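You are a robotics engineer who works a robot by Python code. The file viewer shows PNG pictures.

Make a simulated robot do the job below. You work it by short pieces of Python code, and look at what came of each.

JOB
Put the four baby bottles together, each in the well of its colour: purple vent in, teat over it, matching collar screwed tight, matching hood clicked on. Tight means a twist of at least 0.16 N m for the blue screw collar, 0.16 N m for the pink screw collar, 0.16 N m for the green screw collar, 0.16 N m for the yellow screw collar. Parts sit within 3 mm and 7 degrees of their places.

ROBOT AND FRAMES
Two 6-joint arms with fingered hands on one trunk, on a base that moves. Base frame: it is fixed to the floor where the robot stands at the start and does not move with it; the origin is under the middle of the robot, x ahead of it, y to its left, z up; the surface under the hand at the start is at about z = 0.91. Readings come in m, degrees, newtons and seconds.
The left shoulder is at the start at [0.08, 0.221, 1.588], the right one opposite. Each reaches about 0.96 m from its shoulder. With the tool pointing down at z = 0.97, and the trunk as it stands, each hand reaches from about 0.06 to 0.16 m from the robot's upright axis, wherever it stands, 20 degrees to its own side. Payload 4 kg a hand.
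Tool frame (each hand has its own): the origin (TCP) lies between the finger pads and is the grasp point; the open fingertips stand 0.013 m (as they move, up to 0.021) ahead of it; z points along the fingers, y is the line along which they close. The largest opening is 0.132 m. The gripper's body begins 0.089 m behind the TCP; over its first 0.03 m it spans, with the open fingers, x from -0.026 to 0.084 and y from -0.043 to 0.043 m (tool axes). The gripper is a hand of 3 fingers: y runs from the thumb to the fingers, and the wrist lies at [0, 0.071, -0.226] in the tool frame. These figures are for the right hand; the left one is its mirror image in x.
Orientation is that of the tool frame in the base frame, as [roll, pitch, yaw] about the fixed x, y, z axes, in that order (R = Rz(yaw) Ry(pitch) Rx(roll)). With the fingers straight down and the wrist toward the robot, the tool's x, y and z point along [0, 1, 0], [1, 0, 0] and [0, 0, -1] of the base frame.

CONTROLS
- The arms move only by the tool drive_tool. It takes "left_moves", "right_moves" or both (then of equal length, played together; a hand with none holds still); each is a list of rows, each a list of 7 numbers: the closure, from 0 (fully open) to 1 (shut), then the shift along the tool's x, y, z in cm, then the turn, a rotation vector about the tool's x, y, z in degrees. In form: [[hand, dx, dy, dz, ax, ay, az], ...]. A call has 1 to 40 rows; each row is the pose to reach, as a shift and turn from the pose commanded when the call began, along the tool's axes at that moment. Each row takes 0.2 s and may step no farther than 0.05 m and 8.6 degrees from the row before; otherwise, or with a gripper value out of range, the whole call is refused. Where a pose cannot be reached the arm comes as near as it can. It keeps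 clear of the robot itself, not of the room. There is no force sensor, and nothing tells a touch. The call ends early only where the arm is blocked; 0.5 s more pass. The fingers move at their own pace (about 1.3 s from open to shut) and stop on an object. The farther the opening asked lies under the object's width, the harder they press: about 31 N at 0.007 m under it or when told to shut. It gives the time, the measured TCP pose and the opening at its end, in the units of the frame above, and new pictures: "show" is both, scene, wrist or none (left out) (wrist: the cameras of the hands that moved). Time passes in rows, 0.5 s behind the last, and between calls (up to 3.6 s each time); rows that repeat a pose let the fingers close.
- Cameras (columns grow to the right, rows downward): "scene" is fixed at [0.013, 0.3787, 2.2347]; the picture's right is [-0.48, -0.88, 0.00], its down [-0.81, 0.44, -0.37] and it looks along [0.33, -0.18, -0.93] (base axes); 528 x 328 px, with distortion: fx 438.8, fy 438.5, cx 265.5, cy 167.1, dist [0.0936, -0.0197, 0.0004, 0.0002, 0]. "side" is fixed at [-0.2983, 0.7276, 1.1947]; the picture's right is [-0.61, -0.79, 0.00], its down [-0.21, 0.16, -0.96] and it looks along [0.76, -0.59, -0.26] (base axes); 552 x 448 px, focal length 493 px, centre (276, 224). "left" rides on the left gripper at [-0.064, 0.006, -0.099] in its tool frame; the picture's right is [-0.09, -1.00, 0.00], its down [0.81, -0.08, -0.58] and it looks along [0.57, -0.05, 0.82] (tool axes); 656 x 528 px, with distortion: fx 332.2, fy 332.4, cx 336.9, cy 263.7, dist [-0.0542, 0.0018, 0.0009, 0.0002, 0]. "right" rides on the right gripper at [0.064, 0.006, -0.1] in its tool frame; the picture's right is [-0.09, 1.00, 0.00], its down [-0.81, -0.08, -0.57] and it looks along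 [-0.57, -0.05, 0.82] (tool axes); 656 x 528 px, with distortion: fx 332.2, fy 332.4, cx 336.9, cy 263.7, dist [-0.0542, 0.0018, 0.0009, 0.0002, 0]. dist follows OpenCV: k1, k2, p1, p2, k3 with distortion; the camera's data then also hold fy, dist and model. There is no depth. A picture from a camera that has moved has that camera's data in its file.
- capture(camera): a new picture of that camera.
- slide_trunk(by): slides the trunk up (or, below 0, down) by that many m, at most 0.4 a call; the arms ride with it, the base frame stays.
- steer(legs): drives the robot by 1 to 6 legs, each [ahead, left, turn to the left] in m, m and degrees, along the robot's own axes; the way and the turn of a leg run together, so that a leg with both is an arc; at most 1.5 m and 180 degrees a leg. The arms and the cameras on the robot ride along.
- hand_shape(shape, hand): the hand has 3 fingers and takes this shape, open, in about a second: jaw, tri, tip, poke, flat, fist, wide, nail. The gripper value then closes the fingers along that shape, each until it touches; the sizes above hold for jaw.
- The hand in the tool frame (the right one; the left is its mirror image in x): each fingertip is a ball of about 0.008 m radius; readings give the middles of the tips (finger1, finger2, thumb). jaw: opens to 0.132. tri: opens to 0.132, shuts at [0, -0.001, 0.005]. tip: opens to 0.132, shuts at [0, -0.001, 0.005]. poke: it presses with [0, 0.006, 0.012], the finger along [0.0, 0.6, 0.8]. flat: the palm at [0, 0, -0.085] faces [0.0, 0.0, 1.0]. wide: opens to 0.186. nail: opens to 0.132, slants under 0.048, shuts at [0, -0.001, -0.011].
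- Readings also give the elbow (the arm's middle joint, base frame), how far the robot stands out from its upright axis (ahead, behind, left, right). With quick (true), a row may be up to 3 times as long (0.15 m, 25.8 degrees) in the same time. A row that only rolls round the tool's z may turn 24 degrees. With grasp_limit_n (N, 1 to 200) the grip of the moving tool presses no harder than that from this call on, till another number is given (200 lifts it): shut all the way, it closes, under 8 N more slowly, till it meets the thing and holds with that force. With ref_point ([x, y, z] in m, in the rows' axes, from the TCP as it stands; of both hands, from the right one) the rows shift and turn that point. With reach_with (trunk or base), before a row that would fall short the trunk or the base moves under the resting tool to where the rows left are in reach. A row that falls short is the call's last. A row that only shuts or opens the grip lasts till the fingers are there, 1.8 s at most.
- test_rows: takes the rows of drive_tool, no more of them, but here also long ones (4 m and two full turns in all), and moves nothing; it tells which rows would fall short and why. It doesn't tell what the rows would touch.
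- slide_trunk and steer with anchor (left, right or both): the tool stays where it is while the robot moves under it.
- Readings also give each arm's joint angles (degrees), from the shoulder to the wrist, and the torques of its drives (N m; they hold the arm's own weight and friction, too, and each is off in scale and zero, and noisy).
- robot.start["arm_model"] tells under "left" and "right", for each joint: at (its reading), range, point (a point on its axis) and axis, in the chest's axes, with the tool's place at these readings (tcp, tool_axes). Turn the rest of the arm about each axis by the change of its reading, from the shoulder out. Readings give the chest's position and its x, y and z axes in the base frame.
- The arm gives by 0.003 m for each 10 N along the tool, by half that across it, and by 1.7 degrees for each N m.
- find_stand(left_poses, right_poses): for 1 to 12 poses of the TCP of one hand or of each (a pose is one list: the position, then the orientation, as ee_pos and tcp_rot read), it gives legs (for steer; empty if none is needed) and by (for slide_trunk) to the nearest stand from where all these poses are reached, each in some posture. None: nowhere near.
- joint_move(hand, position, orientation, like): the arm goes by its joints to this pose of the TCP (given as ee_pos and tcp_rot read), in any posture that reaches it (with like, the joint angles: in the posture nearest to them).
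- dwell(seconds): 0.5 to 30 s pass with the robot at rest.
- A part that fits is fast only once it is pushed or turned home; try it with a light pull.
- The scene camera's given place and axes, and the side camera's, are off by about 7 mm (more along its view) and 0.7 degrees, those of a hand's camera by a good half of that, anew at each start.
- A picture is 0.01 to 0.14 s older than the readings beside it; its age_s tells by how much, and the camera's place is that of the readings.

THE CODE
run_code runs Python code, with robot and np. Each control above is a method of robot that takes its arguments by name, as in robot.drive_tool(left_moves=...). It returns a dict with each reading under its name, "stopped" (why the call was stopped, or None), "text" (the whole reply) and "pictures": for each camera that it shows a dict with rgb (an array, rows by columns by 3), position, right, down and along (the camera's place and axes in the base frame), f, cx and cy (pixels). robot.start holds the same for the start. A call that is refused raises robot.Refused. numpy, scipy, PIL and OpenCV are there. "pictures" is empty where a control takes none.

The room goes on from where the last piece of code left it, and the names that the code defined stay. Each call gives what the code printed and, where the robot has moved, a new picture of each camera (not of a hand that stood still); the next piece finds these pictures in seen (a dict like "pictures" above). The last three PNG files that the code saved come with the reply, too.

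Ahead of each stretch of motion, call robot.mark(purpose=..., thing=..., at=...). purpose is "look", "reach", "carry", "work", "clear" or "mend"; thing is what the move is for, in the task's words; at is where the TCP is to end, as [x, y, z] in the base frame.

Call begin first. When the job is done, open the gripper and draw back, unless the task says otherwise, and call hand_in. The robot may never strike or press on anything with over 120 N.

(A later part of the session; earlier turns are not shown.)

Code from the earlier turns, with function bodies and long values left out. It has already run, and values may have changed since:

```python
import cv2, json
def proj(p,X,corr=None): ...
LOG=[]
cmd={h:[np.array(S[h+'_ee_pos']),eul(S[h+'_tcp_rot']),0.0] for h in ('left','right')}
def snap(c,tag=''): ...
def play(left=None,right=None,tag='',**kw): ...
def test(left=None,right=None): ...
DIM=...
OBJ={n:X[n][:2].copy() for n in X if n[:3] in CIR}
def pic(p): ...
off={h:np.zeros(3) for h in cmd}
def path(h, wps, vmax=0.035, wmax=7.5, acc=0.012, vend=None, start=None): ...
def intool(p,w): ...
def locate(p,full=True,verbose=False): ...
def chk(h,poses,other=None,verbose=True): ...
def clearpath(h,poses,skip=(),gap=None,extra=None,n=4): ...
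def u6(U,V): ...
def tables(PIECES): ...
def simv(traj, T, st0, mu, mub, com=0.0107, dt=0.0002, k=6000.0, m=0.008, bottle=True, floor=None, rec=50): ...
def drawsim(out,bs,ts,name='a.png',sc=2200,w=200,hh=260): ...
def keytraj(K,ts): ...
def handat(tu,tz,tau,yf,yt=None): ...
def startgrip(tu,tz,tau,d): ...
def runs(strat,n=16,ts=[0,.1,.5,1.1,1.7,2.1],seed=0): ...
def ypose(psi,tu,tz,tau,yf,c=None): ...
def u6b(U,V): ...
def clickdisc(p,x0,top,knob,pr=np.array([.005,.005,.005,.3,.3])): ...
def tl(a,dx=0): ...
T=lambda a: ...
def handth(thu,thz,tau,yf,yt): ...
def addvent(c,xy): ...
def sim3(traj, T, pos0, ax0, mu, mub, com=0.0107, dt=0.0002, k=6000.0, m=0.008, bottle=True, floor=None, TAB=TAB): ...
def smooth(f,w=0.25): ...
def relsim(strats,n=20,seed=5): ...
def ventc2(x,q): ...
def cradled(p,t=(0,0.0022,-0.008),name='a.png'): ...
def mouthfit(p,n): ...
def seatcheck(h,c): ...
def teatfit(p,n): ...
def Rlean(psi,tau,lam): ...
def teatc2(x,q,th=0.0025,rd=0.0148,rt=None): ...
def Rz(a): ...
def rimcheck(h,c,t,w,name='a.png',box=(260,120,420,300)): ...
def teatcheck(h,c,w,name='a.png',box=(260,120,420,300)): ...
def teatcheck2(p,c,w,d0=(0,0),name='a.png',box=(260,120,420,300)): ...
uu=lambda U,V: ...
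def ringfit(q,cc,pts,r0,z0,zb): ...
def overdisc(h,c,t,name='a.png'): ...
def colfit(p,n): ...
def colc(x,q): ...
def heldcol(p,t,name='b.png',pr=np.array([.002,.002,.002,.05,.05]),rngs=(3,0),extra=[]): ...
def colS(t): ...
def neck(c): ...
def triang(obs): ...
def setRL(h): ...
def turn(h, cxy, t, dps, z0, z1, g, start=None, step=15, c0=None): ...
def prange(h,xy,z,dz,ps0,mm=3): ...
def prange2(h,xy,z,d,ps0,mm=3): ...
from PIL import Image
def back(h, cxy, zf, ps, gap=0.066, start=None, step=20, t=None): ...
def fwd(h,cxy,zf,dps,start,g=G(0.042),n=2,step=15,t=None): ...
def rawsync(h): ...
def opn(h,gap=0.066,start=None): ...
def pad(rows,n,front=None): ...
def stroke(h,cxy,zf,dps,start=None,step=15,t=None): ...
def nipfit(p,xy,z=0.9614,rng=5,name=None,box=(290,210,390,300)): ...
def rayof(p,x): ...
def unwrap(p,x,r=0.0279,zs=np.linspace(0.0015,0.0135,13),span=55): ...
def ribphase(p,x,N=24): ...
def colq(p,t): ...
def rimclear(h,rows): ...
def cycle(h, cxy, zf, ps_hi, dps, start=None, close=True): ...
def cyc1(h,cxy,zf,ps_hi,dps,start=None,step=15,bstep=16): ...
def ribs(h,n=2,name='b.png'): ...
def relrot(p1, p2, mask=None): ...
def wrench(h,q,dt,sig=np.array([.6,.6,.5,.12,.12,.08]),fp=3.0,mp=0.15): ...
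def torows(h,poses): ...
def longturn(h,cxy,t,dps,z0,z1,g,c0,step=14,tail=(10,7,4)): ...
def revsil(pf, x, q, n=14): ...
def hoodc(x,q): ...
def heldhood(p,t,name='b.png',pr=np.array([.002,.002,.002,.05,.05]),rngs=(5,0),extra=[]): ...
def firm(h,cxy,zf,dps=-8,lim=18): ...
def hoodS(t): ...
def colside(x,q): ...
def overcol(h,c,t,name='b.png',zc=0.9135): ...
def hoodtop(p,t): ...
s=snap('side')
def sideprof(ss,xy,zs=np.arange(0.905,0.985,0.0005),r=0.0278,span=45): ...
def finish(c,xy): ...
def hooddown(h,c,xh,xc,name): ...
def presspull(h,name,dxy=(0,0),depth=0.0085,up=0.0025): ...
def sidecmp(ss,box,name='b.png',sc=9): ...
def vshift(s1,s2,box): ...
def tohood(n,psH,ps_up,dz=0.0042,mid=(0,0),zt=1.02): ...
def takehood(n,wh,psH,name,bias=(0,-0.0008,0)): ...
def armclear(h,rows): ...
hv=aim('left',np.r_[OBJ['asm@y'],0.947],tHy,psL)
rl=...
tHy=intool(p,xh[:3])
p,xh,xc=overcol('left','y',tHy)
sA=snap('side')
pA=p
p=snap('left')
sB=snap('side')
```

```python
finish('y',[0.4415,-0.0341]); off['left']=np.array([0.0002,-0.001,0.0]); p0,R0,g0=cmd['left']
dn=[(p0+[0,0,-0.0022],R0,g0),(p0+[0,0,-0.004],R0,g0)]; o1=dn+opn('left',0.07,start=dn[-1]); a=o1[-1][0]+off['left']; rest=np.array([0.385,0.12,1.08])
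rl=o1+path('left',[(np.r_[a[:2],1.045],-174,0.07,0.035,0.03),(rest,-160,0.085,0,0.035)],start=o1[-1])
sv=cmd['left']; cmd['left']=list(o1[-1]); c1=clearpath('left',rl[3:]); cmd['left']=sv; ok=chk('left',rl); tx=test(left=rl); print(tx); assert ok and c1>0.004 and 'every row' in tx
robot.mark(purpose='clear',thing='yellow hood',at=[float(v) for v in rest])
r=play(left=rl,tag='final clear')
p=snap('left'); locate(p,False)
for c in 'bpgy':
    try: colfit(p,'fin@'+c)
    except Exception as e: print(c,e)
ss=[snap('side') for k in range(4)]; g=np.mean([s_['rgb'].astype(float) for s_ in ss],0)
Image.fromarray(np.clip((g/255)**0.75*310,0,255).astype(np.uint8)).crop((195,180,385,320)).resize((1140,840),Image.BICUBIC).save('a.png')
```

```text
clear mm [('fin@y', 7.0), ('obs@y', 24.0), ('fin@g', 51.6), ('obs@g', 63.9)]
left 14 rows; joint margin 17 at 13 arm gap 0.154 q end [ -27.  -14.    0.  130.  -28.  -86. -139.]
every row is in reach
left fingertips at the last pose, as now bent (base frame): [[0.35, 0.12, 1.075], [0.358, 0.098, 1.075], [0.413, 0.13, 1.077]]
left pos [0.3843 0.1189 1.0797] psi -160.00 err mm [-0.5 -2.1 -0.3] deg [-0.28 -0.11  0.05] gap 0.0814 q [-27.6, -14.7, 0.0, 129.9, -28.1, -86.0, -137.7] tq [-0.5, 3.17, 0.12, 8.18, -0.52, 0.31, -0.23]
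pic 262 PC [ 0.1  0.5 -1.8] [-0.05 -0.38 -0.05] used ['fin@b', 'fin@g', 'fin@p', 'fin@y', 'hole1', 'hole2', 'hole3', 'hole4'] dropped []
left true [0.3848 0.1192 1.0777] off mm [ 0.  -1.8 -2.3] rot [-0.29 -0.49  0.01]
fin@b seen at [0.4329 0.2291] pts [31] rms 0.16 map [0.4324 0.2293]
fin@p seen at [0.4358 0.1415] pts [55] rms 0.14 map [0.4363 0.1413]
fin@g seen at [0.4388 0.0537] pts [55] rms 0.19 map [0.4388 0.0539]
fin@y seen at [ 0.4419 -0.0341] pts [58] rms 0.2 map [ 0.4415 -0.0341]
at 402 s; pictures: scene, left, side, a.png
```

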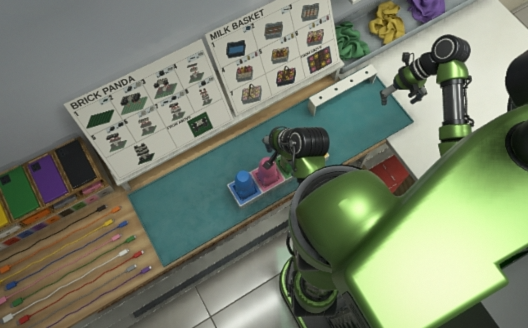

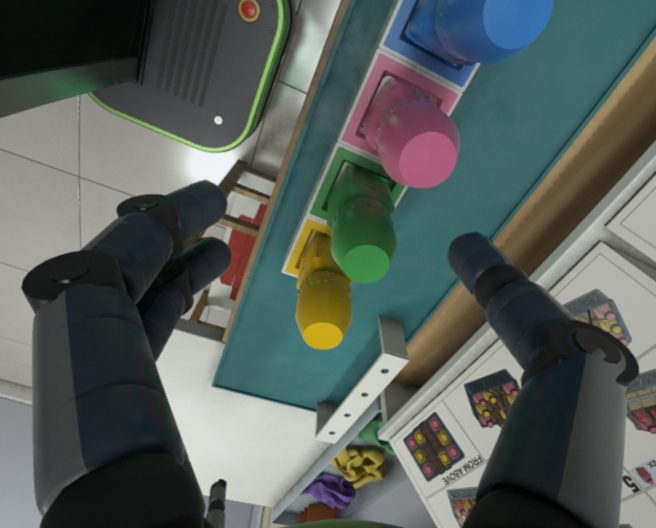

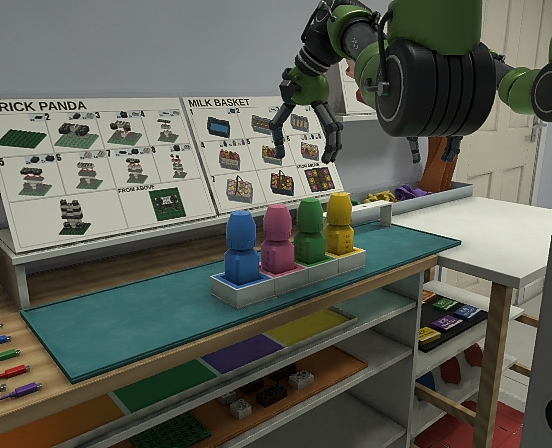

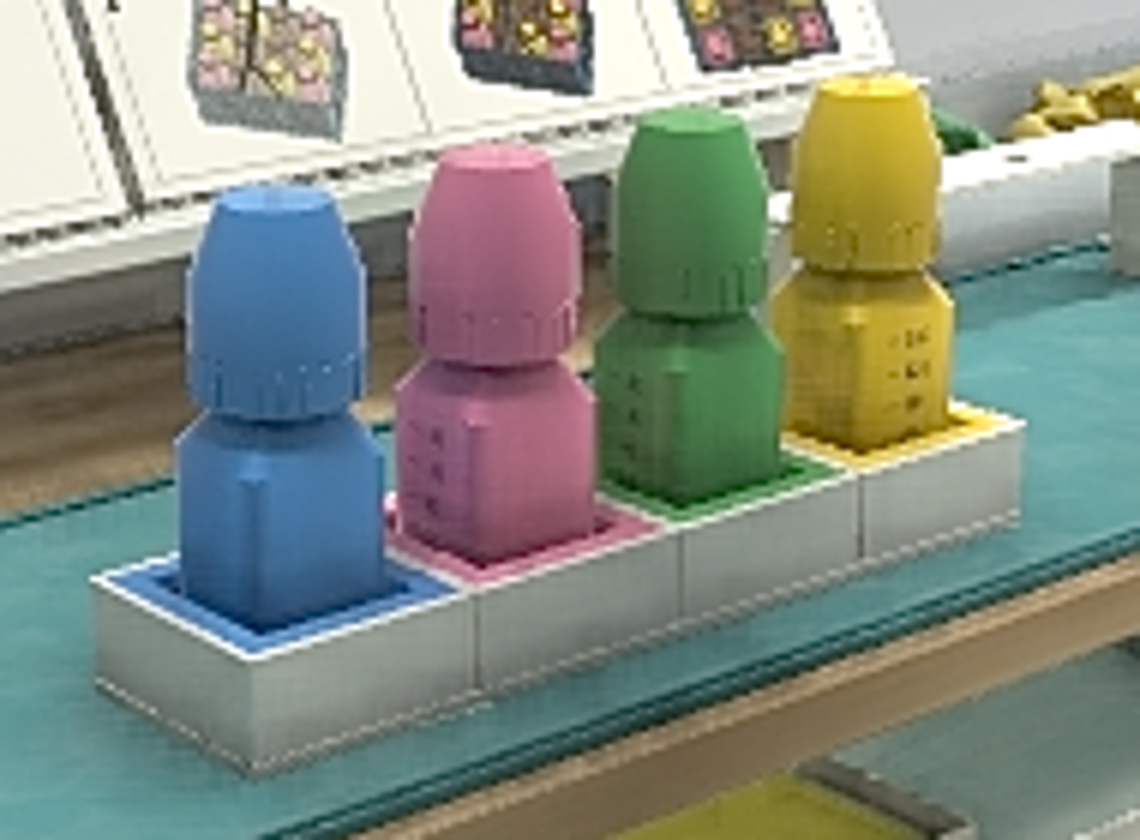

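```python
sides=[q for q in LOG if q['cam']=='side']; print([(q['id']) for q in sides][:6],len(sides))
s_old=[q for q in sides if q['id']>150][0]; s_new=ss[0]
for c,box in (('b',(226,248,257,268)),('p',(263,240,292,261)),('g',(297,232,324,255)),('y',(328,222,353,247))):
    print(c,end=' '); vshift(s,s_new,box)
# yaw of the bottle faces from the printed marks, seen from above on a level plane
def rect(p,z,cx,cy,w=0.05,n=500):
    q=pic(p); u=np.linspace(-w,w,n); a=DIM['wa']; X,Y=np.meshgrid(u,u); P=np.c_[cx+X.ravel()*np.cos(a)-Y.ravel()*np.sin(a),cy+X.ravel()*np.sin(a)+Y.ravel()*np.cos(a),np.full(n*n,z)]
    uv=proj(q,P).astype(np.float32); im=cv2.remap(np.clip((q['rgb']/255.)**0.6*340,0,255).astype(np.uint8),uv[:,0].reshape(n,n),uv[:,1].reshape(n,n),cv2.INTER_CUBIC); return im
L=[q for q in LOG if q['cam']=='left']; print([(q['id'],q.get('tag','')) for q in L if q['id']>=220])
ims=[]
for i,c,o in ((224,'g',(0,0.028)),(253,'g',(0,0.028)),(190,'y',(-0.028,0)),(226,'p',(0,0.028))):
    q=LOG[i]; xy=OBJ['asm@'+c]+o; im=rect(q,0.875,*xy,w=0.03); 
    if c=='y': im=np.rot90(im,1).copy()
    for k in range(50,500,50): im[k,::6]=(255,0,0)
    ims.append(im)
Image.fromarray(np.vstack([np.hstack(ims[:2]),np.hstack(ims[2:])])).save('a.png')
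```

```text
[3, 10, 18, 20, 23, 25] 39
b body shift px [ 0.18 -0.09]
p body shift px [0.09 0.09]
g body shift px [-0.18 -0.17]
y body shift px [-0.03  0.01]
[(220, ''), (221, ''), (222, ''), (223, ''), (224, ''), (226, ''), (227, ''), (228, ''), (230, ''), (232, ''), (243, ''), (244, ''), (246, ''), (248, ''), (249, ''), (250, ''), (251, ''), (253, ''), (255, ''), (256, ''), (257, ''), (258, ''), (260, ''), (262, '')]
at 402 s; pictures: a.png
```

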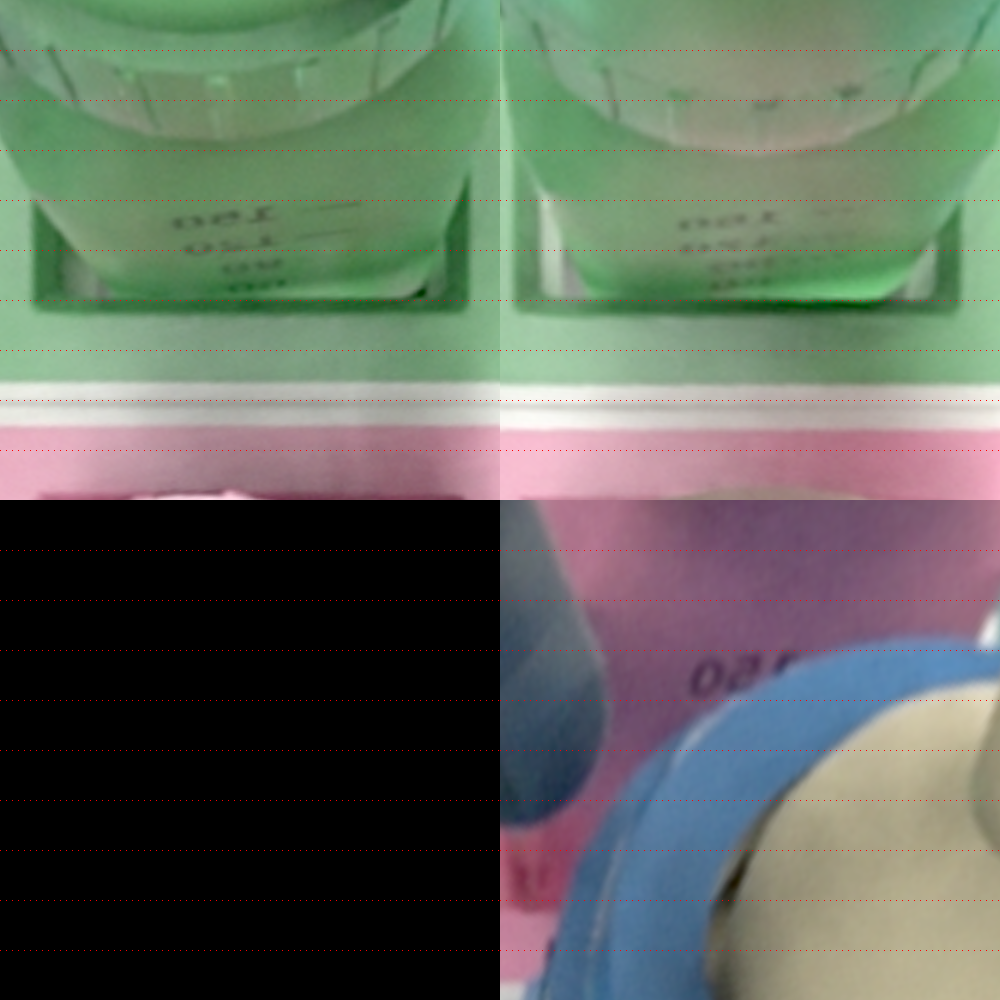

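Request:
hand_in()

```text
Handed in.
```

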